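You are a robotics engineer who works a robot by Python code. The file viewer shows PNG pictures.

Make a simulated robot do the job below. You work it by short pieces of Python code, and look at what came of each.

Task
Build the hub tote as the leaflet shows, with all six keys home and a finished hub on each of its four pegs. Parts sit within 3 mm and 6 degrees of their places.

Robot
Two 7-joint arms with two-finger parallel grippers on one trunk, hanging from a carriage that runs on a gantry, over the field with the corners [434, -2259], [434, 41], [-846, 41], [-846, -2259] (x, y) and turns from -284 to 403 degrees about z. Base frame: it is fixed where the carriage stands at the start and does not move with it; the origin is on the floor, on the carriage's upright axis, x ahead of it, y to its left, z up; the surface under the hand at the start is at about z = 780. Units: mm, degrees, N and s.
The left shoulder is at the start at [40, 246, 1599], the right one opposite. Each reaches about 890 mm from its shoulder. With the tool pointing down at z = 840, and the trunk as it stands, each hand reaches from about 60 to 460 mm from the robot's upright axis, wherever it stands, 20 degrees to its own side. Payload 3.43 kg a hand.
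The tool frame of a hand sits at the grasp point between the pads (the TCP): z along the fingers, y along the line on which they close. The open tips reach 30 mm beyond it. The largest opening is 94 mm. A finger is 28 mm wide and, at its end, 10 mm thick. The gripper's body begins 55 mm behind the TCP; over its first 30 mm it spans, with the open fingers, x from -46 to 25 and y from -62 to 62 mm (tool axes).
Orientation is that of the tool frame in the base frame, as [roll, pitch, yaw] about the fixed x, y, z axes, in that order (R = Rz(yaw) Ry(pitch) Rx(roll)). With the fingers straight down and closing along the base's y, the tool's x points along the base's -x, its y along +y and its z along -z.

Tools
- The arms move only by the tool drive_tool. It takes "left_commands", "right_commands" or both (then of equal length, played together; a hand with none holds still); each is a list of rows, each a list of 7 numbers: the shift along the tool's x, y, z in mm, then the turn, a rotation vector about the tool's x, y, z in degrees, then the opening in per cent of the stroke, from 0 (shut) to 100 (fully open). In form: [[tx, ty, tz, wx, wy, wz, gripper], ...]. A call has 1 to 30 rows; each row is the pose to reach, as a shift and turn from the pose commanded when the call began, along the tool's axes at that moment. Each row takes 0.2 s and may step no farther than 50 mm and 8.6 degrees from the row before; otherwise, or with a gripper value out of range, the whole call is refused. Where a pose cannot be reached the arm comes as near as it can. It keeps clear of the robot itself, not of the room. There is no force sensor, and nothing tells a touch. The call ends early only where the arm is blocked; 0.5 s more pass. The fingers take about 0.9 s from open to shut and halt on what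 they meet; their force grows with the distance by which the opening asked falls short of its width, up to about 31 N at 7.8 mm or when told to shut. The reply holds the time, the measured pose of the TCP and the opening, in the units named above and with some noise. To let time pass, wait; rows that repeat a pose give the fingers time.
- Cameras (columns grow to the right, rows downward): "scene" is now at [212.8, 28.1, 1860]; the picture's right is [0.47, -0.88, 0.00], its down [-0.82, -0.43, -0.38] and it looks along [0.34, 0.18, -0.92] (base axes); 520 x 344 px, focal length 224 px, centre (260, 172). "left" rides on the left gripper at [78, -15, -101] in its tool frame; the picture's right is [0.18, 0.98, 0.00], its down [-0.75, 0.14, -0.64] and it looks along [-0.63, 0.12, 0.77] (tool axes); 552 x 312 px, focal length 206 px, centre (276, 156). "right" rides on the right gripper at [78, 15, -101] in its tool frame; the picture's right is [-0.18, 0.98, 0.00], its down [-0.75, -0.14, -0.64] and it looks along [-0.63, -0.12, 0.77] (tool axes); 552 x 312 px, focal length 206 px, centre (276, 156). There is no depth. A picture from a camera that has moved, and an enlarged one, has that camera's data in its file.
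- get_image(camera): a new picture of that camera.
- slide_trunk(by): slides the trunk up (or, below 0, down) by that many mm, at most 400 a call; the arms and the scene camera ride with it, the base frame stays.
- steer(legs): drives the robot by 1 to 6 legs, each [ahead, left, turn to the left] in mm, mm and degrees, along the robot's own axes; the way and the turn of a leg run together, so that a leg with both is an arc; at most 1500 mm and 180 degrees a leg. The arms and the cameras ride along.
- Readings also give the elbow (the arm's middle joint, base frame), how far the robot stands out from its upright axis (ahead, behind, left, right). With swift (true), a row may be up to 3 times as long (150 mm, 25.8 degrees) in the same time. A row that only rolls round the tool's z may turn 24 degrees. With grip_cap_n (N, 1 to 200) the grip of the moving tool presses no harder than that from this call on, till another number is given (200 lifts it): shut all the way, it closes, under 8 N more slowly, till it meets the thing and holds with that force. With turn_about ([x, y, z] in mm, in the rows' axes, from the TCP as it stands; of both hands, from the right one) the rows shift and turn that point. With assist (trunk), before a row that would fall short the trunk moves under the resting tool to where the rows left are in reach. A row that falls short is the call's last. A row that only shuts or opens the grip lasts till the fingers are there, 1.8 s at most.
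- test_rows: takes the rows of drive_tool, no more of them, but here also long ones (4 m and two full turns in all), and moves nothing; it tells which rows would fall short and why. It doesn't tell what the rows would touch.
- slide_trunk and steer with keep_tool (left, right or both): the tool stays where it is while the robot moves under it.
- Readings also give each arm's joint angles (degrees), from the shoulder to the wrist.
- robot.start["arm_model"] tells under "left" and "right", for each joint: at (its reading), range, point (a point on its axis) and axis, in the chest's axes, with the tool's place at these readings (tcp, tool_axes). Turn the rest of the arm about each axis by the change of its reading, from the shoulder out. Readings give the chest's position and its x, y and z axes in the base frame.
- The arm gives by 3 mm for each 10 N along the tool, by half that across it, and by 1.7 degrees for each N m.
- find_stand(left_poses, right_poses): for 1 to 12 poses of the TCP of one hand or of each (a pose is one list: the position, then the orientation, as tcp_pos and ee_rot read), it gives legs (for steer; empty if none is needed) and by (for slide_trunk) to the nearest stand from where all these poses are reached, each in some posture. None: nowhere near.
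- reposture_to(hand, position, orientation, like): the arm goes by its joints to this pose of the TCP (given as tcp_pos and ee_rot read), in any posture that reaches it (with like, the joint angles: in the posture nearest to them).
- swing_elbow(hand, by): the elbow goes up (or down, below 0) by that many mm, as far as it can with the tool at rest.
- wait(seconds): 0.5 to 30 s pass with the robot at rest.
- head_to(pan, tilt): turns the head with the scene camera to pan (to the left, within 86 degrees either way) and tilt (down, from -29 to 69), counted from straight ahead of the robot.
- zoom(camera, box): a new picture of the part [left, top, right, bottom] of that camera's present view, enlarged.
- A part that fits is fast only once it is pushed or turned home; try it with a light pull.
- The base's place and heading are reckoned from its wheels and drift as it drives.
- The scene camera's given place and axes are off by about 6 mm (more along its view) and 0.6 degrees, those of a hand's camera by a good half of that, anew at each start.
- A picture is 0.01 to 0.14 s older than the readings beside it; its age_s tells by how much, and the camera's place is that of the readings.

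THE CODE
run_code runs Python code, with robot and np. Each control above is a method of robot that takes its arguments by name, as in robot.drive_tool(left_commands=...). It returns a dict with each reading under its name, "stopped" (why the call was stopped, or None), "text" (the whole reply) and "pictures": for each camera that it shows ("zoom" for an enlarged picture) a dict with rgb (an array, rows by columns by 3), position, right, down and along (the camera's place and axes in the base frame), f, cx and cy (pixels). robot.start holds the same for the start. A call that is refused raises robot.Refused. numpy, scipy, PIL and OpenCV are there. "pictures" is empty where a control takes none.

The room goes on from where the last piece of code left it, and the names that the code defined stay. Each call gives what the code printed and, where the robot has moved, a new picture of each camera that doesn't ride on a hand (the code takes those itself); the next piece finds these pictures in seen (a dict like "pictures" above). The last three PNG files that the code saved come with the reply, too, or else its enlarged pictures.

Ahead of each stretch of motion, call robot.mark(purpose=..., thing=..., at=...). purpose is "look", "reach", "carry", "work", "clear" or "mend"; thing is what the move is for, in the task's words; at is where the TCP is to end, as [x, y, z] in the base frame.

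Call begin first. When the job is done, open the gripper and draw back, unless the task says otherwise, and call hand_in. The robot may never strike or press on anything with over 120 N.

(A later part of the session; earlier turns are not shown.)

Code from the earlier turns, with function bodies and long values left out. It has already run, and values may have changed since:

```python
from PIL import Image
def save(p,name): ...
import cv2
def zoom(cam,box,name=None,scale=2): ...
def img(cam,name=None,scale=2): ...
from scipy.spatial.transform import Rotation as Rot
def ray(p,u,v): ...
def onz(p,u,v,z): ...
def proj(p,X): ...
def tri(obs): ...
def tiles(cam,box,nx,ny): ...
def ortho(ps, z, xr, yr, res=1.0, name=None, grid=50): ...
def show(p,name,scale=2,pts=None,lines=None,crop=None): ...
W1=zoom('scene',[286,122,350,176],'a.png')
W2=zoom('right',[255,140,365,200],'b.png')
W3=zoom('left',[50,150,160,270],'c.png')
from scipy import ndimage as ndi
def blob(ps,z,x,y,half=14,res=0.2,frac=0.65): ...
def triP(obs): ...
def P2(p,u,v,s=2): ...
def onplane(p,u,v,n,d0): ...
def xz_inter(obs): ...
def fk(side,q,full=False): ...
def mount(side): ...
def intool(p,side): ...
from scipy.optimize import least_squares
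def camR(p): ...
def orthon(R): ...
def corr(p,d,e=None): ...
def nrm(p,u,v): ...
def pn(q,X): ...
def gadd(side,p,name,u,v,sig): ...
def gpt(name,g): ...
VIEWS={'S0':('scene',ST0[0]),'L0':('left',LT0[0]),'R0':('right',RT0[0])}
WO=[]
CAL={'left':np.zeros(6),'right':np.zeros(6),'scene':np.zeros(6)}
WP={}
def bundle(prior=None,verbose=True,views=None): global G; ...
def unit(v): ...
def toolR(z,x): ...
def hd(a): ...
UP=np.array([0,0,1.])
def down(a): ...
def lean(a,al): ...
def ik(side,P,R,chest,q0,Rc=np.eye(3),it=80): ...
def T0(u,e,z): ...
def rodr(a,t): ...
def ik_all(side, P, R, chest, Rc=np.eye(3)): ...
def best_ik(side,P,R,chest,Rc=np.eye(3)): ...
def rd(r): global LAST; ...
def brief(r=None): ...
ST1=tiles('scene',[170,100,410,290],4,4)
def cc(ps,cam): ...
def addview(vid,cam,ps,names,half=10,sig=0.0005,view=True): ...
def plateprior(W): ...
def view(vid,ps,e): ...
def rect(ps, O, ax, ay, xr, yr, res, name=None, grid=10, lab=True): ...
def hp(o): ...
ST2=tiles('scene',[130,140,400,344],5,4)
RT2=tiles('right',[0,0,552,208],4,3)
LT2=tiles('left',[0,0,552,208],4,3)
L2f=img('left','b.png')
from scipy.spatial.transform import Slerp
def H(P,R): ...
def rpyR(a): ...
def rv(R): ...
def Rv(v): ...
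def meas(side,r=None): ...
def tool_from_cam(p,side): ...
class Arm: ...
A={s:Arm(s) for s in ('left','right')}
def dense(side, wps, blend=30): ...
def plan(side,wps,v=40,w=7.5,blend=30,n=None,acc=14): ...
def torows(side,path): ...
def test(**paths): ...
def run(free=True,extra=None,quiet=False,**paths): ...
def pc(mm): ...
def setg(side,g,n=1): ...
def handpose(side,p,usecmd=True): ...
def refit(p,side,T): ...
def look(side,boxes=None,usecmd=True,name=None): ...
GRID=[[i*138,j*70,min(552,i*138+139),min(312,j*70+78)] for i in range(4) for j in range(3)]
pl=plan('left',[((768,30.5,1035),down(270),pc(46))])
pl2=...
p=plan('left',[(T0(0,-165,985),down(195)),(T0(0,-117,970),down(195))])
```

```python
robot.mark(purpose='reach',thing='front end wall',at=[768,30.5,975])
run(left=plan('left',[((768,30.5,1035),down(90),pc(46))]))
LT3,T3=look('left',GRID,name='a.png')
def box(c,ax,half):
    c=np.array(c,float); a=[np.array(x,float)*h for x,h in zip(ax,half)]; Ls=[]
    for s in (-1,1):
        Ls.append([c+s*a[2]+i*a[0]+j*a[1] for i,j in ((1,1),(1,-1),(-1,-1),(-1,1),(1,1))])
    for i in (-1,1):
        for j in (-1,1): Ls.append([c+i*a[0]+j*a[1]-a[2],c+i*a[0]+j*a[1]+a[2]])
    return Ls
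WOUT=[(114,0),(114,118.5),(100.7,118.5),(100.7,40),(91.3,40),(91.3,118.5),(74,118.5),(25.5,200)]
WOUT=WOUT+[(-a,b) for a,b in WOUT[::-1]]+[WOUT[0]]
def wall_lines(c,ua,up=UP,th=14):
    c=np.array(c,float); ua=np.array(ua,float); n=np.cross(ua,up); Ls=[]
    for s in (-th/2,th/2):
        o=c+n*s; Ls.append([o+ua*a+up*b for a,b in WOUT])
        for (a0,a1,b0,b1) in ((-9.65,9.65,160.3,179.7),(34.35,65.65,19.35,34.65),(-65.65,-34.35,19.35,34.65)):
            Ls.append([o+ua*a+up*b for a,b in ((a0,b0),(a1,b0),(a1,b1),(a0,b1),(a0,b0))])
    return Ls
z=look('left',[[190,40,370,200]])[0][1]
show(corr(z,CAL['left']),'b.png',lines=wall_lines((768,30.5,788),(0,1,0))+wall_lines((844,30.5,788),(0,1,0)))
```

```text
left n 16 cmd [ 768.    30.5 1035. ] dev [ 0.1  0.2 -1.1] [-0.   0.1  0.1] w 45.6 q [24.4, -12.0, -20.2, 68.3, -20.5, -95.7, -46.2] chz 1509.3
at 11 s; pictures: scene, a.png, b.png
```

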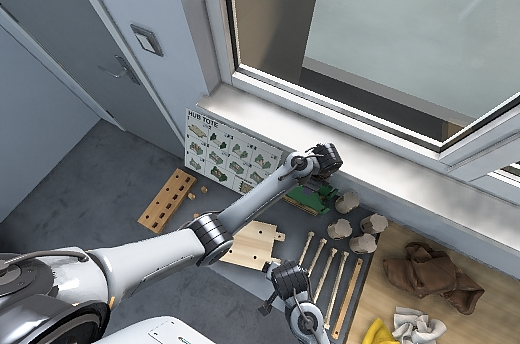

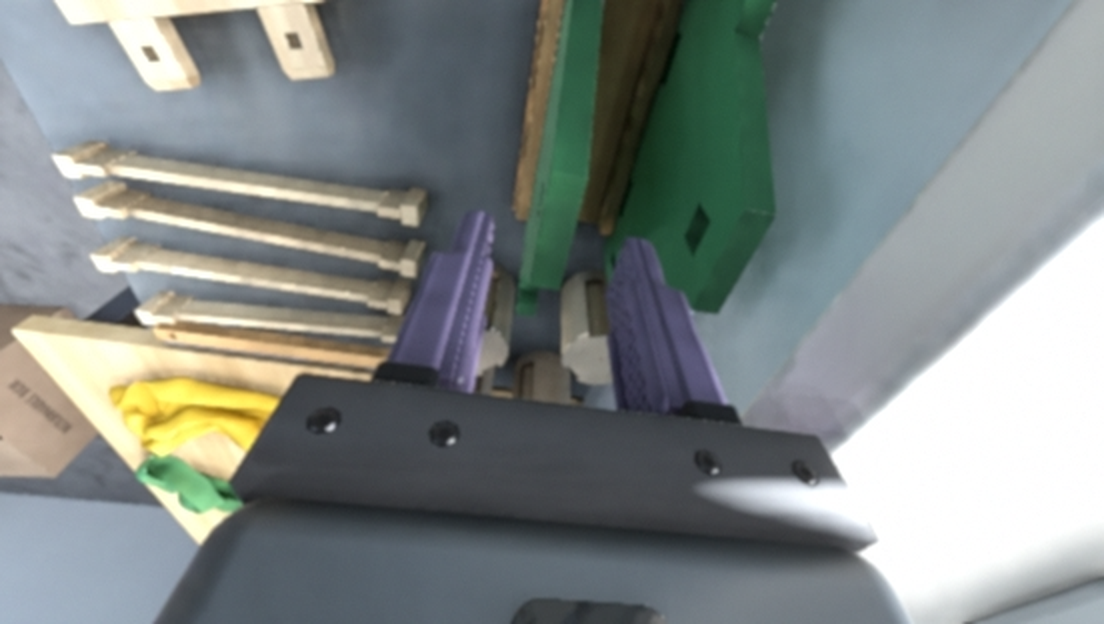

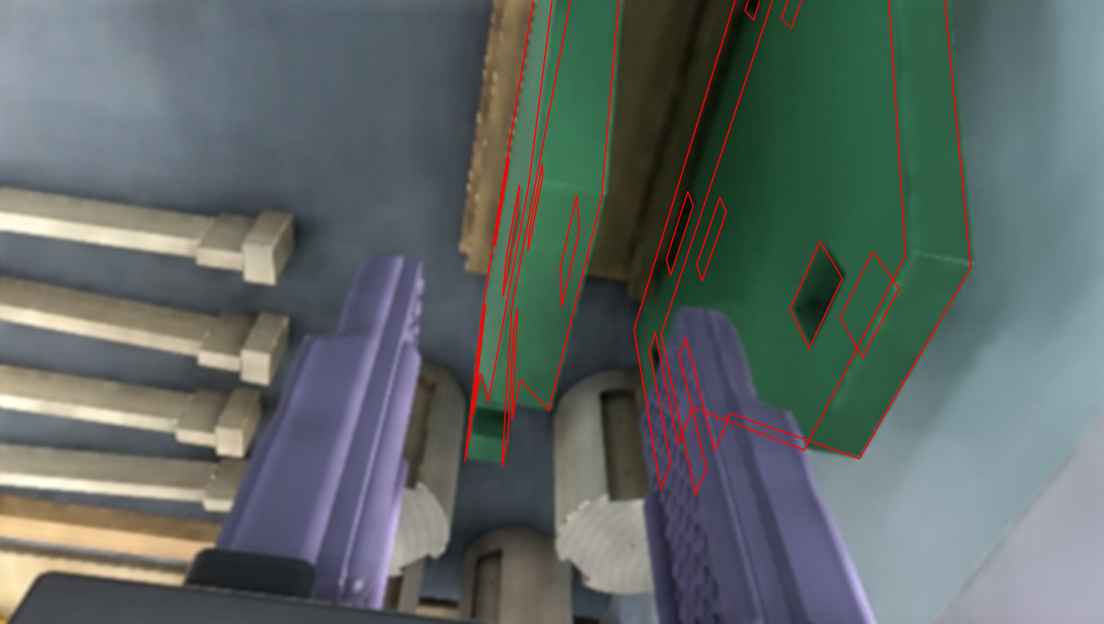

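```python
addview('L3','left',LT3[1:],['q2','q4'],half=8)
SP=np.array([.5,.5,.5,.06,.06,.06])
VIEWS['L3']=('left',LT3[0],SP); VIEWS['R2']=('right',RT2[0],np.array([.7,.7,.7,.06,.06,.06]))
for v in ('S0','S1'): VIEWS[v]=(VIEWS[v][0],VIEWS[v][1],np.array([.1,.1,.1,.01,.01,.01]))
VIEWS['S2']=('scene',ST2[0],np.array([.3,.3,.1,.01,.01,.02]))
def wadd(vid,p,name,u,v,sig=1.5): WO.append((vid,name,nrm(p,u/2,v/2),sig/2/p['f']))
for nm,s0,r0 in (('m1',(281,427),(839,303)),('m2',(351,458),(709,319)),('m3',(511,531),(433,353)),('m4',(585,564),(311,371))):
    wadd('S0',W1,nm,*s0,2.5); wadd('R0',W2,nm,*r0,2.5)
wadd('S0',W1,'w1t',604,318,2.5);wadd('L0',W3,'w1t',420,484,2.5);wadd('S0',W1,'w2t',683,150,2.5);wadd('L0',W3,'w2t',489,567,2.5)
wadd('L3',z,'w2t',806,447,2.5); wadd('S0',W1,'w2u',548,93,3); wadd('L3',z,'w2u',909,252,2.5)
EV=bundle(plateprior)
SK=tiles('scene',[130,160,225,245],3,3)
ortho(cc(SK,'scene'),815,(350,690),(350,640),0.35,'a.png',grid=20);
```

```text
L3 q2 [1.6 1.5 0. ] 83
L3 q4 [1.5 1.6 0. ] 82
left [ 0.12 -3.27 -2.2   0.16 -0.22 -0.12] sd [0.18 0.36 1.13 0.09 0.07 0.05]
right [ 2.02  0.3   3.18 -0.1   0.22 -0.17] sd [0.19 0.36 1.1  0.1  0.07 0.05]
scene [-2.72  2.94 12.24 -0.07 -0.05  0.31] sd [2.57 2.74 1.51 0.15 0.14 0.08]
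g [ 24.38 -63.78  39.5   21.65  23.97 -73.88  46.86  13.88  47.82  29.91]
grip res [1.1 0.7 0.6 1.  0.2 1.  0.6 0.4 0.2 0.3 0.9 0.4 1.4 1.3 0.2 3.8 0.1 0.7 0.8 0.6]
big world res []
L0 [-0.67  0.11 -0.44  0.01  0.05 -0.02]
L1 [-1.59  0.13 -1.11  0.02  0.08  0.  ]
L3 [-0.01 -0.18  0.11 -0.02  0.    0.02]
R0 [ 0.22 -0.02  0.09 -0.01 -0.02  0.01]
R1 [ 0.65  0.31  0.55  0.03 -0.03 -0.04]
R2 [ 0.98 -0.1   0.51  0.02 -0.06 -0.01]
S0 [ 0.01 -0.   -0.   -0.   -0.   -0.  ]
S1 [-0.    0.02  0.    0.    0.    0.  ]
S2 [-0.05 -0.1  -0.   -0.    0.   -0.  ]
h1 [543.8 217.5 813. ]; h2 [569.6 120.9 813. ]; h3 [447.2 191.8 813. ]; h4 [473.   95.2 813. ]; m1 [760.8  96.  822. ]; m2 [762.4  65.1 820. ]; m3 [762.3  -3.6 819.5]; m4 [761.9 -34.7 820.8]; q1 [523.5 294.  813. ]; q2 [590.   44.5 812.9]; q3 [426.9 268.2 813. ]; q4 [493.4  18.8 813. ]; w1t [762.9   4.4 985.9]; w2t [837.9   4.6 986.4]; w2u [838.5  55.4 985.5];
at 11 s; pictures: a.png
```

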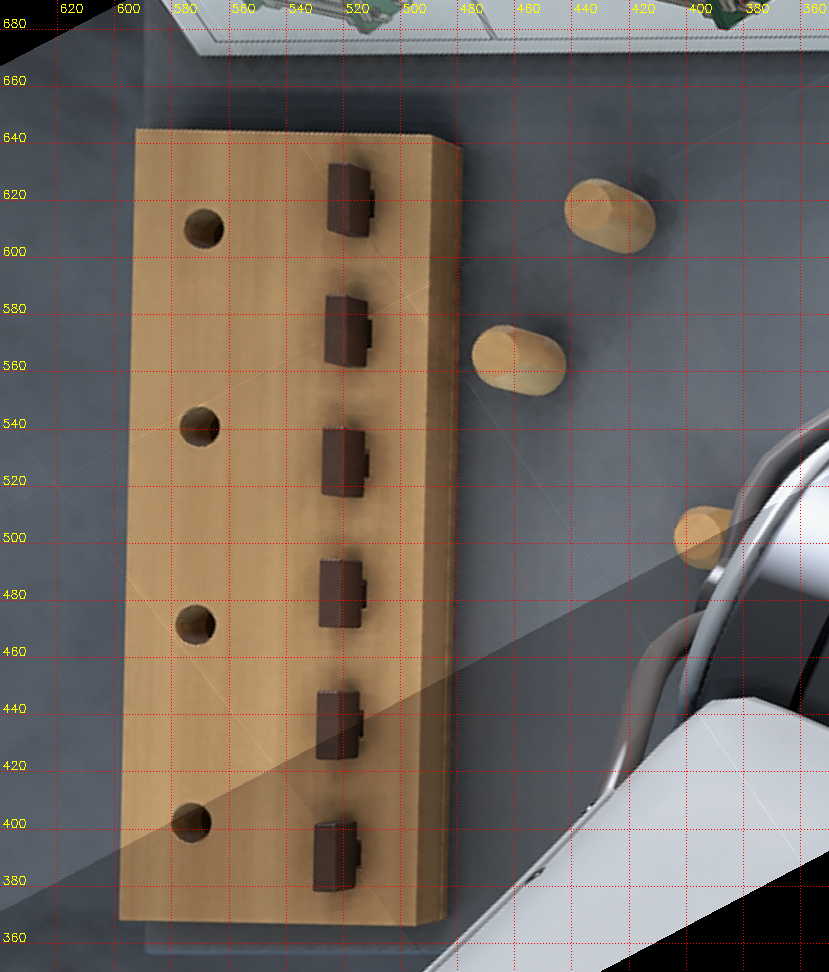

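```python
run(left=plan('left',[((769,30.3,974),down(90),pc(36))],v=22))
run(left=setg('left',0),free=False)
z,T=look('left',[[190,0,370,200]],name='a.png')
show(corr(z[1],CAL['left']),'b.png',lines=wall_lines((769,30.3,786),(0,1,0))+wall_lines((845,30.3,786),(0,1,0)))
print(T[:3,3])
```

```text
left n 5 cmd [769.   30.3 974. ] dev [-0.9 -0.7 -0.4] [0.1 0.3 0.2] w 36.0 q [26.4, -10.6, -23.5, 56.8, -18.8, -85.1, -45.5] chz 1509.3
left n 1 cmd [768.9  30.2 973.8] dev [-0.8 -0.7 -0.2] [0.09 0.25 0.19] w 18.1 q [26.4, -10.6, -23.5, 56.8, -18.8, -85.1, -45.5] chz 1509.3
[768.79651579  30.44628433 973.60908065]
at 14 s; pictures: scene, a.png, b.png
```

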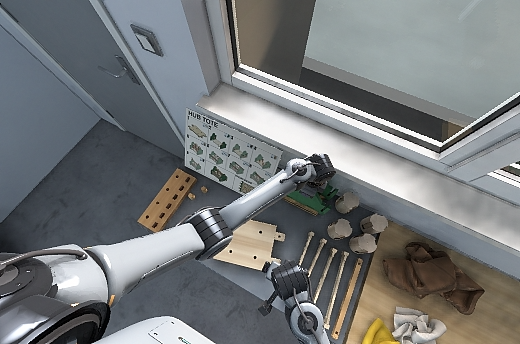

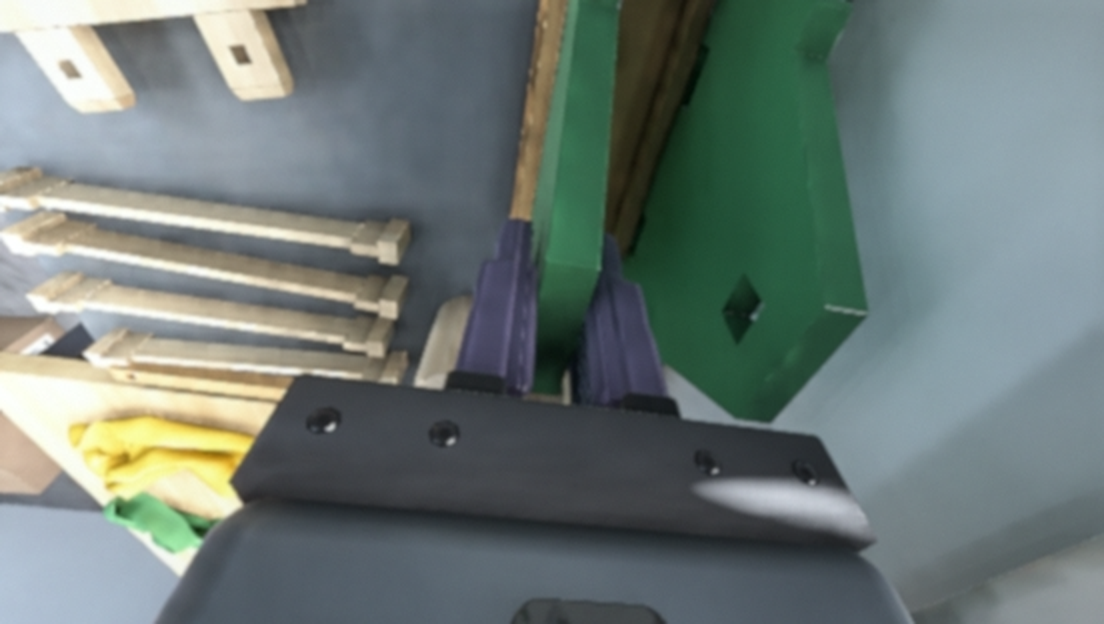

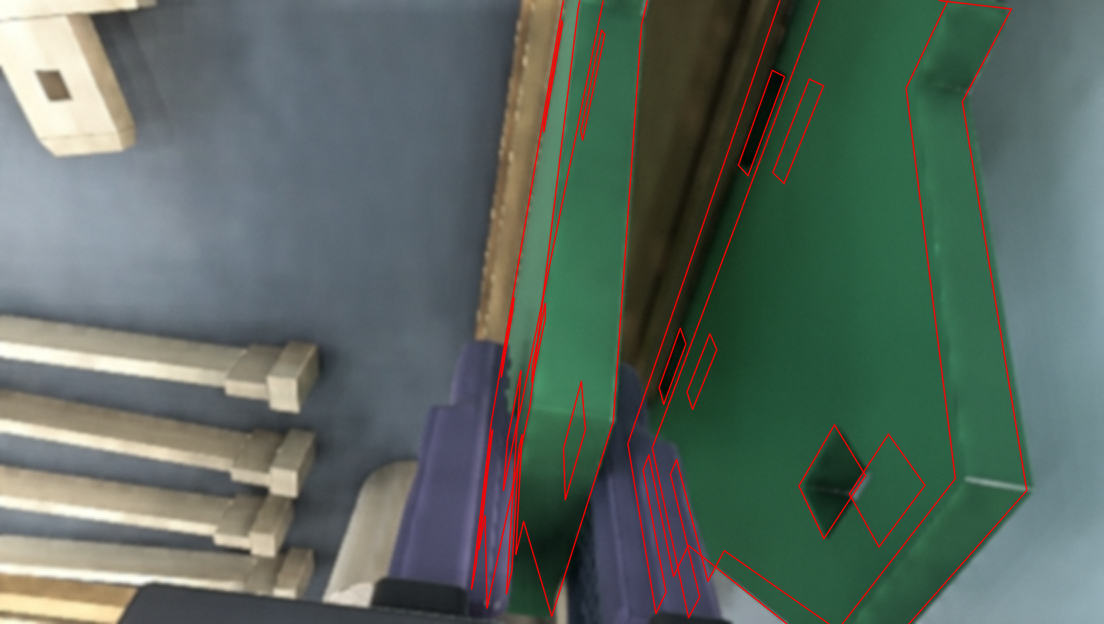

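```python
def plateprior(W):
    zs=[W[k][2] for k in W if k[0] in 'hq' and len(k)==2]; return [(z-np.mean(zs))/0.15 for z in zs]+[(np.mean(zs)-814)/0.6]
EV=bundle(plateprior,verbose=False); print({k:v.round(2) for k,v in CAL.items()})
hs=np.array([WP[k] for k in ('h1','h2','h3','h4','q1','q2','q3','q4')]); C0=hs.mean(0); ZT=C0[2]; C0[2]=0
ev=unit(WP['q2']-WP['q1']+WP['q4']-WP['q3']); ang=np.degrees(np.arctan2(ev[1],ev[0])); print(C0,ZT,ang); E=hd(ang);U=hd(ang+90)
PEGS=[np.array(p) for p in ((450,390.),(502,394.),(562,458.),(615,425.))]
wp=[((769,30.3,1012),down(90)),((665,45,1016),down(105)),(T0(12,-140,1016),down(ang+262)),(T0(0,-166,1008),down(ang+270)),(T0(0,-166,970),down(ang+270))]
pl=plan('left',wp,v=[16,35,40,30,14],blend=[10,45,20,12,0]); print(len(pl)); test(left=pl)
for T,g in pl:
    c=T[:3,3]-UP*188; ux=T[:3,0]; pts=np.array([c+ux*a for a in np.linspace(-114,114,40)])
    dl=min(np.hypot(max(0,676-p[0]),max(0,165-p[1])) for p in pts); dp=min(np.linalg.norm(pts[:,:2]-g_,axis=1).min() for g_ in PEGS)
    lo=np.array([[(p-C0)@U,(p-C0)@E] for p in pts]); dpl=np.hypot(np.maximum(0,abs(lo[:,0])-90),np.maximum(0,abs(lo[:,1])-150)).min()
    print(c.round(),round(dl),round(dp),round(dpl),round(pts[:,0].max()),end=' | ')
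```

```text
{'left': array([ 0.12, -3.17, -2.87,  0.14, -0.22, -0.13]), 'right': array([ 2.01,  0.4 ,  2.53, -0.12,  0.23, -0.17]), 'scene': array([-2.94,  2.85, 11.65, -0.07, -0.05,  0.3 ])}
[508.24080192 156.43499462   0.        ] 813.760236190279 -75.05704611186596
23
test: every row is in reach
[769.  30. 792.] 21 320 135 769 | [769.  30. 807.] 21 320 135 769 | [766.  31. 822.] 20 318 132 766 | [745.  34. 825.] 18 304 111 752 | [713.  38. 826.] 14 286 79 729 | [681.  47. 827.] 22 270 48 707 | [658.  60. 828.] 51 256 23 695 | [641.  79. 828.] 70 231 0 691 | [625. 101. 828.] 78 207 0 687 | [609. 123. 828.] 79 188 0 683 | [593. 144. 828.] 71 173 0 677 | [577. 166. 828.] 56 161 0 670 | [561. 188. 828.] 33 149 0 662 | [545. 210. 828.] 24 140 0 652 | [529. 232. 828.] 36 135 0 640 | [513. 254. 828.] 49 128 0 627 | [497. 276. 828.] 65 115 0 611 | [482. 297. 827.] 81 94 0 595 | [471. 310. 822.] 94 75 5 582 | [466. 316. 815.] 100 66 15 576 | [465. 317. 802.] 100 65 16 576 | [465. 317. 788.] 100 65 16 576 | [465. 317. 782.] 100 65 16 576 |
at 14 s; pictures: scene
```

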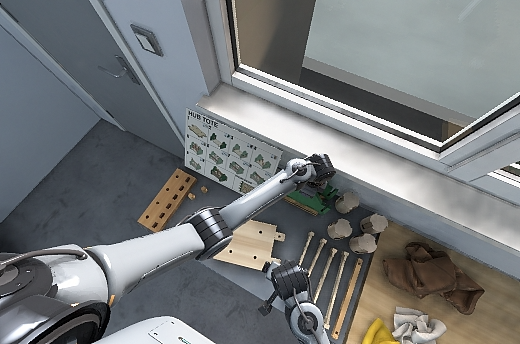

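```python
robot.mark(purpose='carry',thing='front end wall',at=[float(v) for v in T0(0,-116,968)])
wp=[((769,30.3,1014),down(90)),((655,32,1018),down(108)),(T0(8,-140,1018),down(ang+262)),(T0(0,-167,1010),down(ang+270)),(T0(0,-167,971),down(ang+270))]
run(left=plan('left',wp,v=[16,35,38,28,13],blend=[10,45,20,12,0]))
zl,TL=look('left',[[200,0,340,140]],name='a.png')
zr,TR=look('right',[[400,0,552,150]],name='b.png')
sc=zoom('scene',[180,190,270,275],'c.png')
```

```text
left n 23 cmd [465.2 317.8 971. ] dev [-2.1  0.1  0. ] [-0.1  -0.03 -0.14] w 18.0 q [47.9, 64.1, -104.7, 120.5, -47.4, -40.1, 147.5] chz 1509.2
at 21 s; pictures: scene, a.png, b.png, c.png
```

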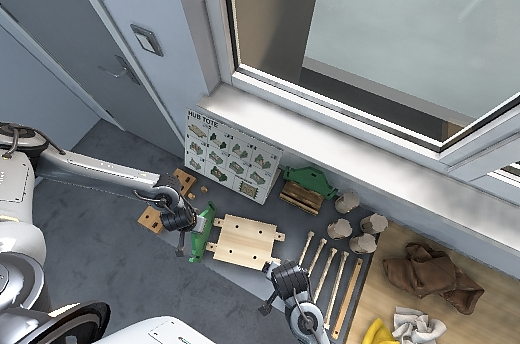

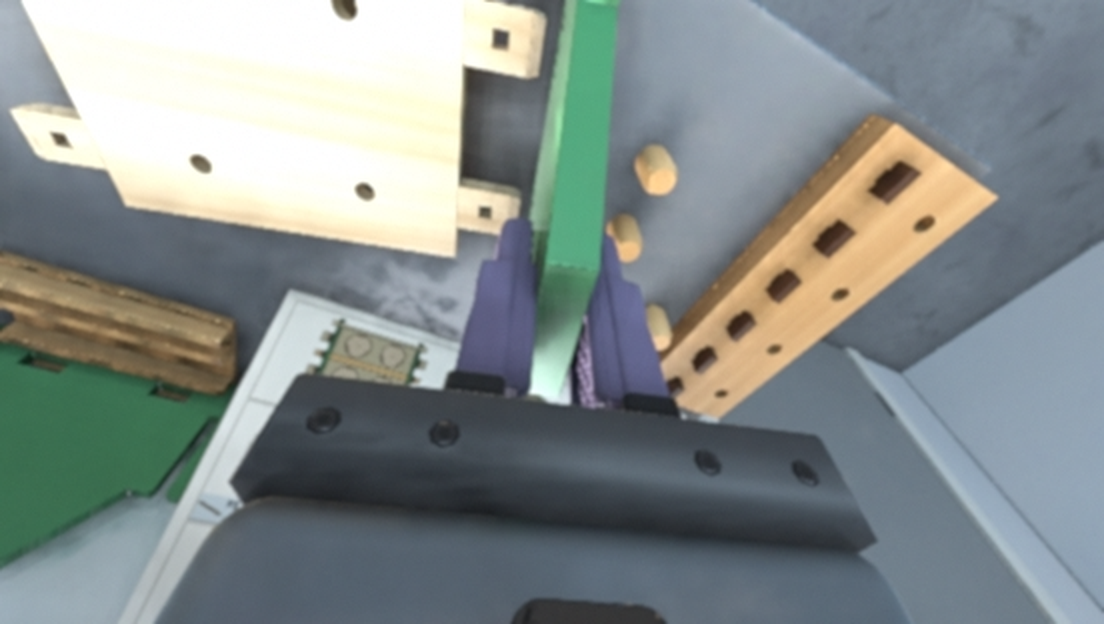

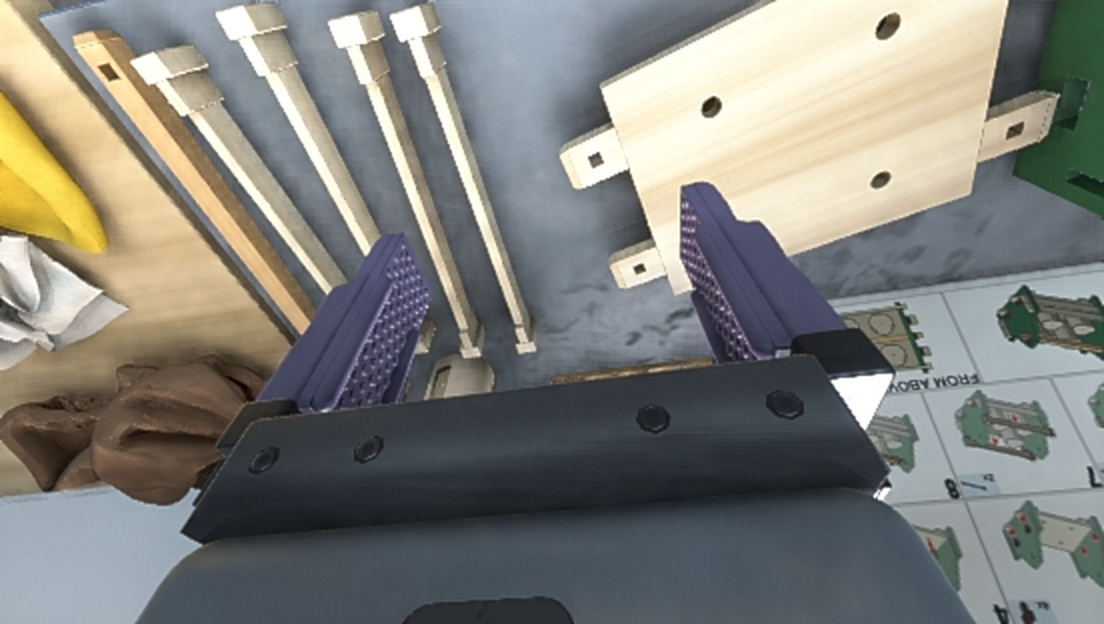

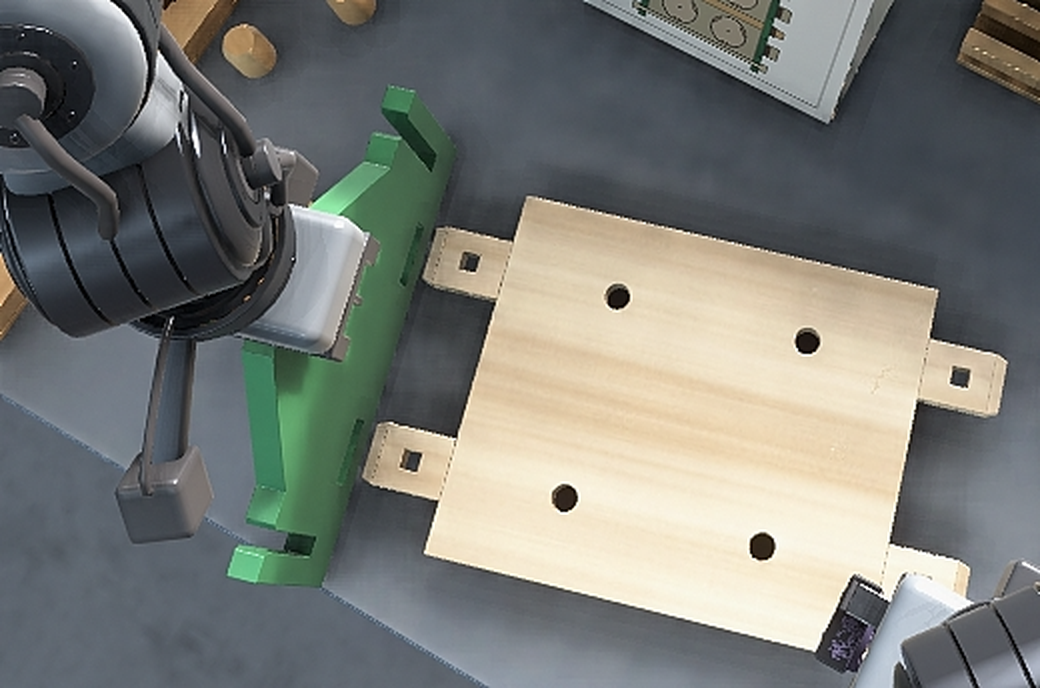

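```python
from scipy.spatial import ConvexHull
class Model:
    def __init__(s,pieces,edges,step=2.0,circ=None):
        s.H=[np.unique(ConvexHull(np.array(p,float)).equations.round(6),axis=0) for p in pieces]; s.edges=edges; P=[];D=[]
        for a,b in edges:
            a=np.array(a,float);b=np.array(b,float);L=np.linalg.norm(b-a); n=max(1,int(round(L/min(step*max(1,L/40)**0.5,max(L,.1)))))
            for k in range(n): P.append(a+(b-a)*(k+0.5)/n); D.append((b-a)/L)
        s.P=np.array(P);s.D=np.array(D)
    def blocked(s,T,X,cam,shrink=0.12):
        Ti=np.linalg.inv(T); X=X@Ti[:3,:3].T+Ti[:3,3]; c=Ti[:3,:3]@cam+Ti[:3,3]; d=c-X; out=np.zeros(len(X),bool)
        for h in s.H:
            a=X@h[:,:3].T+h[:,3]+shrink; b=d@h[:,:3].T
            with np.errstate(divide='ignore',invalid='ignore'): t=-a/b
            t0=np.where(b<0,t,0).max(1); t1=np.where(b>0,t,1).min(1); par=((np.abs(b)<1e-9)&(a>0)).any(1)
            out|=(np.maximum(t0,0)<np.minimum(t1,1))&~par
        return out
def bx(x0,x1,y0,y1,z0,z1): return [(x,y,z) for x in (x0,x1) for y in (y0,y1) for z in (z0,z1)]
def bxe(x0,x1,y0,y1,z0,z1):
    return [((x0,y,z),(x1,y,z)) for y in (y0,y1) for z in (z0,z1)]+[((x,y0,z),(x,y1,z)) for x in (x0,x1) for z in (z0,z1)]+[((x,y,z0),(x,y,z1)) for x in (x0,x1) for y in (y0,y1)]
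def loop(pts): return [(pts[i],pts[(i+1)%len(pts)]) for i in range(len(pts))]
def circle(cx,cy,z,r,n=20): return loop([(cx+r*np.cos(a),cy+r*np.sin(a),z) for a in np.linspace(0,2*np.pi,n,endpoint=False)])
def mkwall(th=12.5):
    # x along the wall, y through it, z up; origin at the bottom middle
    h=th/2; ed=[]; out=[(114,0),(114,118.5),(102,118.5),(100.65,115),(100.65,40),(91.35,40),(91.35,115),(90,118.5),(74,118.5),(25.3,200)]; out=out+[(-a,b) for a,b in out[::-1]]
    holes=[[(a0,b0),(a1,b0),(a1,b1),(a0,b1)] for (a0,a1,b0,b1) in ((-9.65,9.65,160.3,179.7),(34.35,65.65,19.35,34.65),(-65.65,-34.35,19.35,34.65))]
    for lp in [out]+holes:
        for y in (-h,h): ed+=loop([(a,y,b) for a,b in lp])
        ed+=[((a,-h,b),(a,h,b)) for a,b in lp if b!=115]
    pr=lambda pts:[(a,y,b) for a,b in pts for y in (-h,h)]
    pcs=[bx(-114,114,-h,h,0,19.35),bx(-114,114,-h,h,34.65,40),bx(-34.35,34.35,-h,h,0,118.5),bx(-91.35,91.35,-h,h,34.65,118.5),pr([(-74,118.5),(74,118.5),(74,110),(-74,110),(49,160.3),(-49,160.3)]),pr([(-37.4,179.7),(37.4,179.7),(25.3,200),(-25.3,200)])]
    for sg in (-1,1): pcs+=[bx(sg*65.65,sg*114,-h,h,0,40),bx(sg*100.65,sg*114,-h,h,0,118.5),pr([(sg*9.65,150),(sg*55,150),(sg*25.3,200),(sg*9.65,200)])]
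    return Model(pcs,ed)
def mkplate():
    # x = U (across), y = -E (along), z up; origin on the bench under the middle
    ed=[((x,-110,z),(x,110,z)) for x in (-90,90) for z in (20,34)]+[((-90,y,34),(90,y,34)) for y in (-110,110)]; pcs=[bx(-90,90,-110,110,20,34)]
    for a in (-50,50):
        for sg in (-1,1):
            ed+=circle(a,sg*50,34,6.55)+loop([(a-4.6,sg*124.4,33.8),(a+4.6,sg*124.4,33.8),(a+4.6,sg*133.6,33.8),(a-4.6,sg*133.6,33.8)])
            ed+=[((a+d,sg*111,z),(a+d,sg*144.5,z)) for d in (-14.8,14.8) for z in (20.2,33.8)]+[((a-12,sg*150,31),(a+12,sg*150,31))]; pcs.append(bx(a-14.8,a+14.8,sg*100,sg*146,20.2,33.8))
    return Model(pcs,ed,step=1.5)
WALL=mkwall(); PLATE=mkplate()
def handmodel(w):
    pcs=[bx(-46,25,-50,50,-135,-55),bx(-40,40,-40,40,-150,-75),bx(-55,55,-55,55,-245,-135),bx(60,100,-36,36,-125,-82),bx(20,80,-22,22,-135,-105)]
    for sg in (-1,1): pcs+=[bx(-15,15,sg*(w/2-3),sg*(w/2+11),8,31),bx(-15,15,sg*(w/2-3),sg*(w/2+19),-62,9)]
    return Model(pcs,[((0,0,0),(0,0,1))])
def hands():
    return [(handmodel(LAST[s+'_grip_width']),A[s].T,s) for s in ('left','right')]
def visible(M,T,p,occ=(),camside=None):
    X=M.P@T[:3,:3].T+T[:3,3]; cam=np.array(p['position']); ok=~M.blocked(T,X,cam)
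    for o in occ:
        if len(o)>2 and np.linalg.norm(o[1][:3,3]-cam)<140:
            m=Model.__new__(Model); m.H=[h for i,h in enumerate(o[0].H) if i not in (3,4)]; ok&=~m.blocked(o[1],X,cam)
        else: ok&=~o[0].blocked(o[1],X,cam)
    uv=proj(p,X); h,w=p['rgb'].shape[:2]
    return ok&(((X-cam)@p['along'])>10)&(uv[:,0]>6)&(uv[:,0]<w-6)&(uv[:,1]>6)&(uv[:,1]<h-6)
def edge_search(p,X,Dw,rng_mm,thr=2.5):
    if '_g' not in p: p['_g']=ndi.gaussian_filter(np.asarray(p['rgb'],float),(0.7,0.7,0))
    uv=proj(p,X); t=proj(p,X+Dw*0.3)-uv; t/=np.linalg.norm(t,axis=1)[:,None]+1e-9; n=np.stack([-t[:,1],t[:,0]],1)
    ppm=p['f']/((X-p['position'])@p['along']); R=np.maximum(rng_mm*ppm,2.0); Rm=float(np.ceil(R.max()))+1; s=np.arange(-Rm,Rm+.01,0.5)
    prof=0
    for k in (-1.5,0,1.5):
        Q=uv[:,None,:]+n[:,None,:]*s[None,:,None]+t[:,None,:]*k-0.5
        prof=prof+np.stack([ndi.map_coordinates(p['_g'][...,c],[Q[...,1],Q[...,0]],order=1,mode='nearest') for c in range(3)],-1)/3
    g=np.linalg.norm(np.gradient(prof,0.5,axis=1),axis=2)/1.732; pk=np.zeros_like(g); pk[:,1:-1]=np.where((g[:,1:-1]>=g[:,:-2])&(g[:,1:-1]>g[:,2:]),g[:,1:-1],0)
    sc=np.sqrt(pk)*np.exp(-0.5*(s[None]/(R[:,None]*0.7))**2)*(np.abs(s)[None]<=R[:,None]); i=np.clip(sc.argmax(1),1,len(s)-2); ii=np.arange(len(X))
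    a,b,c=g[ii,i-1],g[ii,i],g[ii,i+1]; off=s[i]+0.5*np.clip(0.5*(a-c)/np.minimum(a-2*b+c,-1e-6),-1,1)
    return uv+n*off[:,None],n,(sc.max(1)>0)&(b>thr),ppm
def fit(M,T,ps,dof='xyzabc',occ=(),rngs=(3,2,1.2,0.8,0.6),sig=None,thr=2.5,pivot=None,quiet=False,mask=None):
    # dof: shifts and turns about the model's own axes
    idx=['xyzabc'.index(c) for c in dof]; pv=np.zeros(3) if pivot is None else np.array(pivot,float); x=np.zeros(len(idx)); T0=T.copy()
    def TT(x):
        v=np.zeros(6);v[idx]=x; R=Rv(v[3:]); return T0@H(v[:3]+pv-R@pv,R)
    for rg in rngs:
        T=TT(x); data=[]
        for p in ps:
            ok=visible(M,T,p,occ)
            if mask is not None: ok&=mask(M.P)
            if ok.sum()==0: continue
            X=M.P[ok]@T[:3,:3].T+T[:3,3]; q,n,good,ppm=edge_search(p,X,M.D[ok]@T[:3,:3].T,rg,thr); data.append((p,M.P[ok][good],q[good],n[good],ppm[good]))
        def f(x):
            T=TT(x); r=[((proj(p,P@T[:3,:3].T+T[:3,3])-q)*n).sum(1)/ppm for p,P,q,n,ppm in data]
            r=np.concatenate(r); c=max(rg*0.3,0.2); r=np.sign(r)*c*np.sqrt(np.log1p((r/c)**2))
            return np.r_[r/0.3,x/(np.array(sig) if sig is not None else 20)]
        sol=least_squares(f,x); x=sol.x
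    T=TT(x); res=np.concatenate([((proj(p,P@T[:3,:3].T+T[:3,3])-q)*n).sum(1)/ppm for p,P,q,n,ppm in data]); sd=np.sqrt(np.diag(np.linalg.inv(sol.jac.T@sol.jac)))
    if not quiet: print('fit',dof,x.round(2),'sd',sd.round(2),'n',len(res),'med',np.median(abs(res)).round(2))
    return T
def draw(p,name,items,scale=2,occ=()):
    a=np.ascontiguousarray(cv2.resize(np.asarray(p['rgb']).astype(np.uint8),None,fx=scale,fy=scale,interpolation=cv2.INTER_CUBIC))
    for k,(M,T) in enumerate(items):
        ok=visible(M,T,p,list(occ)+[o for o in items if o[1] is not T]); uv=proj(p,M.P[ok]@T[:3,:3].T+T[:3,3])*scale-0.5
        for u,v in uv: cv2.circle(a,(int(round(u*16)),int(round(v*16))),16,[(255,0,0),(0,0,255),(255,0,255)][k%3],-1,cv2.LINE_AA,4)
    if name: Image.fromarray(a).save(name)
    return a
def Rz(a): return Rv([0,0,a])
def pose(T): return T[:3,3].round(2),Rot.from_matrix(T[:3,:3]).as_euler('xyz',degrees=True).round(2)
def rel(Ta,Tb): 
    D=np.linalg.inv(Ta)@Tb; return D[:3,3].round(2),rv(D[:3,:3]).round(2)
def sz(box,name=None): return corr(zoom('scene',box,name),CAL['scene'])
TP=H(C0+UP*779.8,Rz(ang+90))
s1=sz([190,200,250,240]); s2=sz([190,232,250,272]); s3=sz([230,210,290,270]); r1=corr(zr[1],CAL['right']); l1=corr(zl[1],CAL['left'])
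TW=TP@H((0,167,3),np.eye(3))
TP=fit(PLATE,TP,[s1,s2,s3],'xyc',occ=hands()+[(WALL,TW)]); print(pose(TP))
for nm,q in (('right',[r1]),('left',cc(look('left',GRID)[0][1:],'left'))): print(nm,rel(TP,fit(PLATE,TP,q,'xyzc',occ=hands()+[(WALL,TW)])))
TW=fit(WALL,TW,[s1,s2,r1,l1],occ=hands()+[(PLATE,TP)],pivot=(0,0,27)); print(rel(TP,TW), rel(A['left'].T,TW))
draw(s1,'a.png',[(WALL,TW),(PLATE,TP)],occ=hands());draw(s2,'b.png',[(WALL,TW),(PLATE,TP)],occ=hands());draw(r1,'c.png',[(WALL,TW),(PLATE,TP)],occ=hands());
```

```text
fit xyc [-0.    0.09  0.02] sd [0.02 0.02 0.01] n 831 med 0.1
(array([508.21, 156.52, 779.8 ]), array([ 0.  ,  0.  , 14.96]))
fit xyzc [-0.39  0.13 -0.97 -0.  ] sd [0.04 0.04 0.06 0.01] n 519 med 0.12
right (array([-0.39,  0.13, -0.97]), array([ 0.,  0., -0.]))
fit xyzc [ 0.45  0.46  0.4  -0.03] sd [0.04 0.04 0.07 0.01] n 454 med 0.1
left (array([0.45, 0.46, 0.4 ]), array([ 0.  ,  0.  , -0.03]))
fit xyzabc [-2.73 -0.16  0.6  -0.02  0.53 -0.13] sd [0.04 0.03 0.07 0.02 0.03 0.02] n 761 med 0.24
(array([ -2.91, 166.74,   3.6 ]), array([-0.02,  0.53, -0.15])) (array([  2.69,  -0.26, 187.59]), array([   0.19, -179.47,   -0.02]))
at 21 s; pictures: a.png, b.png, c.png
```

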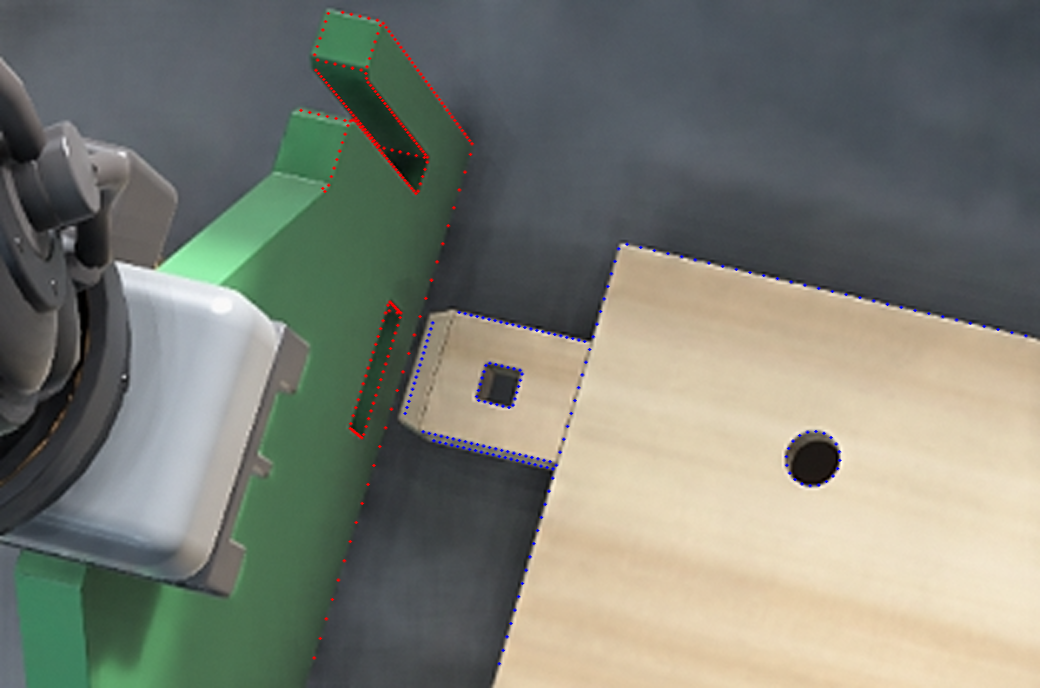

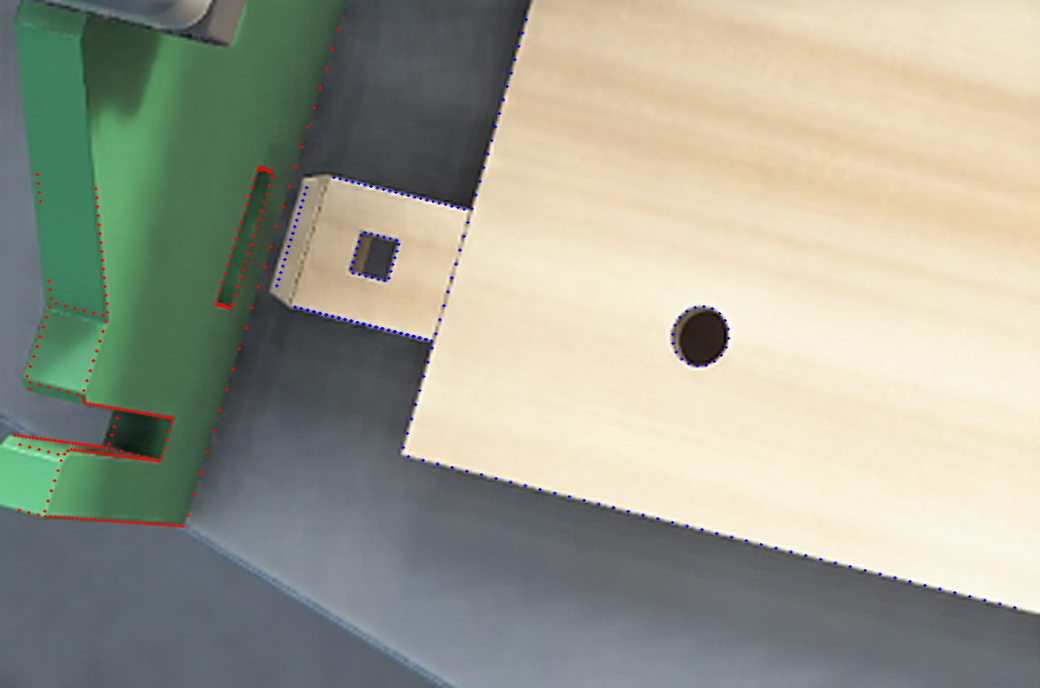

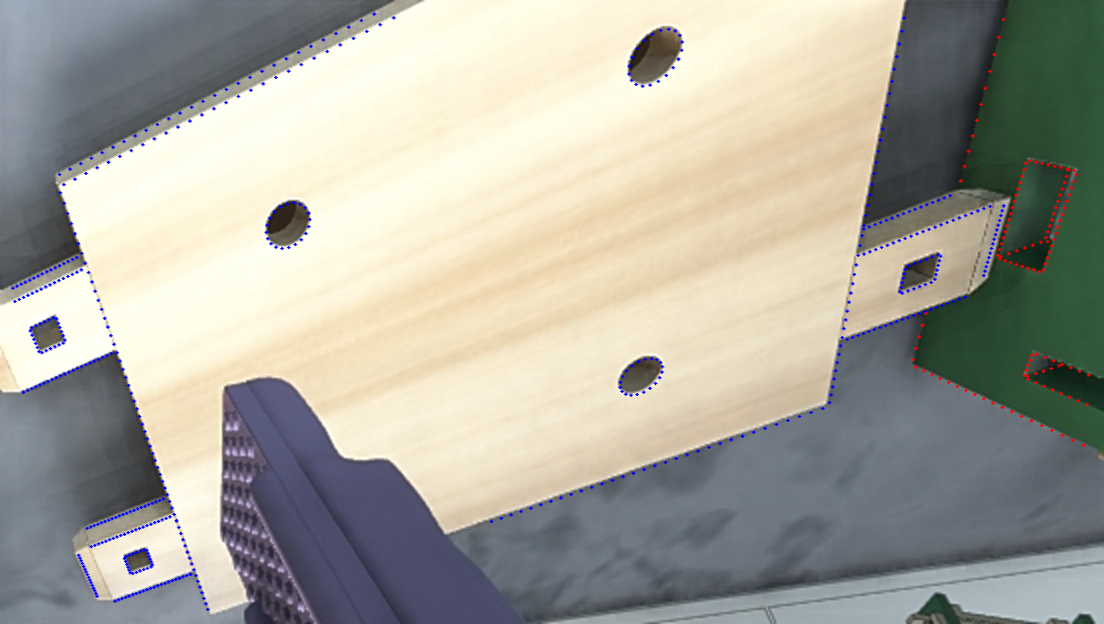

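```python
def moved(p,D):
    q={k:v for k,v in p.items()}; q.update(position=D[:3,:3]@p['position']+D[:3,3],right=D[:3,:3]@p['right'],down=D[:3,:3]@p['down'],along=D[:3,:3]@p['along']); return q
def register(ps,M,T,occ=(),dof='xyzc',quiet=True,**kw):
    Tf=fit(M,T,ps,dof,occ=occ,quiet=quiet,**kw); D=T@np.linalg.inv(Tf); print('  reg',rel(T,Tf)); return [moved(p,D) for p in ps],D
r2=cc(look('right',[[470,0,552,110],[400,0,500,70],[280,0,420,140]])[0][1:],'right'); r2,_=register(r2,PLATE,TP,hands()+[(WALL,TW)])
l2=cc(look('left',[[200,0,340,70],[200,60,340,140],[60,0,230,130]])[0][1:],'left'); l2,_=register(l2,PLATE,TP,hands()+[(WALL,TW)])
for th in (12,13,13.5,14):
    print(th,end=' '); Tt=fit(mkwall(th),TW,[s1,s2,r2[0],l2[0],l2[1]],occ=hands()+[(PLATE,TP)],pivot=(0,0,27),rngs=(1.5,1,0.6)); print('    ',rel(TP,Tt))
```

```text
reg (array([-0.37,  0.11, -1.03]), array([ 0.  ,  0.  , -0.02]))
  reg (array([0.4 , 0.46, 0.6 ]), array([ 0.  ,  0.  , -0.02]))
12 fit xyzabc [ 0.02 -0.5   0.97  0.11 -0.15 -0.04] sd [0.03 0.03 0.07 0.02 0.03 0.02] n 750 med 0.17
     (array([ -2.81, 166.29,   4.57]), array([ 0.08,  0.38, -0.19]))
13 fit xyzabc [-0.01  0.    1.    0.09 -0.15 -0.03] sd [0.03 0.03 0.07 0.02 0.03 0.02] n 781 med 0.19
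     (array([ -2.84, 166.78,   4.6 ]), array([ 0.06,  0.38, -0.18]))
13.5 fit xyzabc [ 0.    0.23  1.06  0.06 -0.16 -0.07] sd [0.03 0.03 0.06 0.02 0.03 0.02] n 824 med 0.17
     (array([ -2.82, 167.  ,   4.66]), array([ 0.04,  0.37, -0.23]))
14 fit xyzabc [ 0.03  0.49  0.93  0.12 -0.14 -0.05] sd [0.03 0.03 0.07 0.02 0.03 0.02] n 815 med 0.17
     (array([ -2.81, 167.29,   4.53]), array([ 0.1 ,  0.39, -0.21]))
at 21 s; pictures: 252_zoom.png, 253_zoom.png, 254_zoom.png
```

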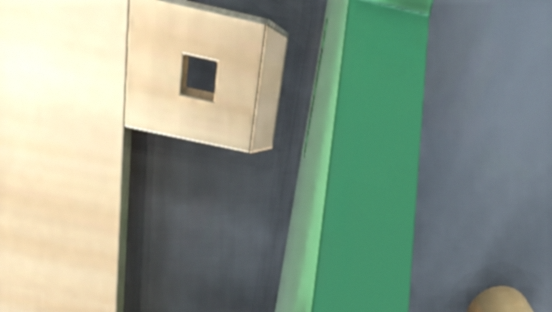

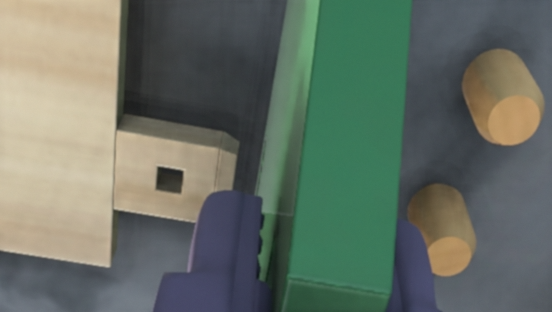

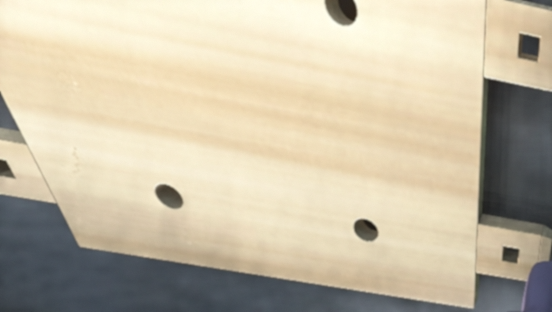

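```python
WALL=mkwall(14); TW=Tt
def tp(x,y,z,R=np.eye(3)): return TP@H((x,y,z),R)
def goal(side,Tnow,Twant):
    T=Twant@np.linalg.inv(Tnow)@A[side].T; return (T[:3,3],T[:3,:3])
run(left=plan('left',[goal('left',TW,tp(0,157.5,0.7))],v=8))
def measure_wall(side,Tg,sboxes,rboxes,lboxes,other=()):
    global TP
    ss=[sz(b) for b in sboxes]; oc=hands()+list(other)
    TPn=fit(PLATE,TP,ss,'xyc',occ=oc+[(WALL,Tg)],quiet=True); print('plate moved',rel(TP,TPn)); TP=TPn; ps=list(ss)
    for s,bs in (('right',rboxes),('left',lboxes)):
        if bs: q=cc(look(s,bs)[0][1:],s); q,_=register(q,PLATE,TP,oc+[(WALL,Tg)]); ps+=q
    T=fit(WALL,Tg,ps,occ=oc+[(PLATE,TP)],pivot=(0,0,27),rngs=(2.5,1.5,1,0.6)); print('wall',rel(TP,T)); return T,ps
SBL=[[190,200,250,240],[190,232,250,272],[230,210,290,270]]; RBL=[[470,0,552,110],[400,0,500,70],[280,0,420,140]]; LBL=[[200,0,340,70],[200,60,340,140],[60,0,230,130]]
TW,ps=measure_wall('left',tp(0,157.5,0.7),SBL,RBL,LBL)
it=[(WALL,TW),(PLATE,TP)]; draw(ps[1],'a.png',it,occ=hands()); draw(ps[3],'b.png',it,occ=hands()); draw(ps[6],'c.png',it,occ=hands());
```

```text
left n 2 cmd [468.8 309.1 967.2] dev [-1.4 -0.1 -0.9] [ 0.14 -0.08  0.26] w 18.0 q [47.6, 62.2, -104.4, 119.9, -48.1, -41.2, 149.5] chz 1509.2
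plate moved (array([-0.04, -0.  ,  0.  ]), array([ 0.  ,  0.  , -0.01]))
  reg (array([-0.29,  0.21, -1.03]), array([ 0.  ,  0.  , -0.01]))
  reg (array([ 0.22,  0.45, -0.18]), array([0.  , 0.  , 0.02]))
fit xyzabc [ 0.26  0.45  0.2   0.25 -0.2   0.35] sd [0.03 0.03 0.09 0.02 0.04 0.02] n 779 med 0.2
wall (array([  0.37, 158.06,   0.9 ]), array([ 0.25, -0.2 ,  0.36]))
at 22 s; pictures: scene, a.png, b.png, c.png
```

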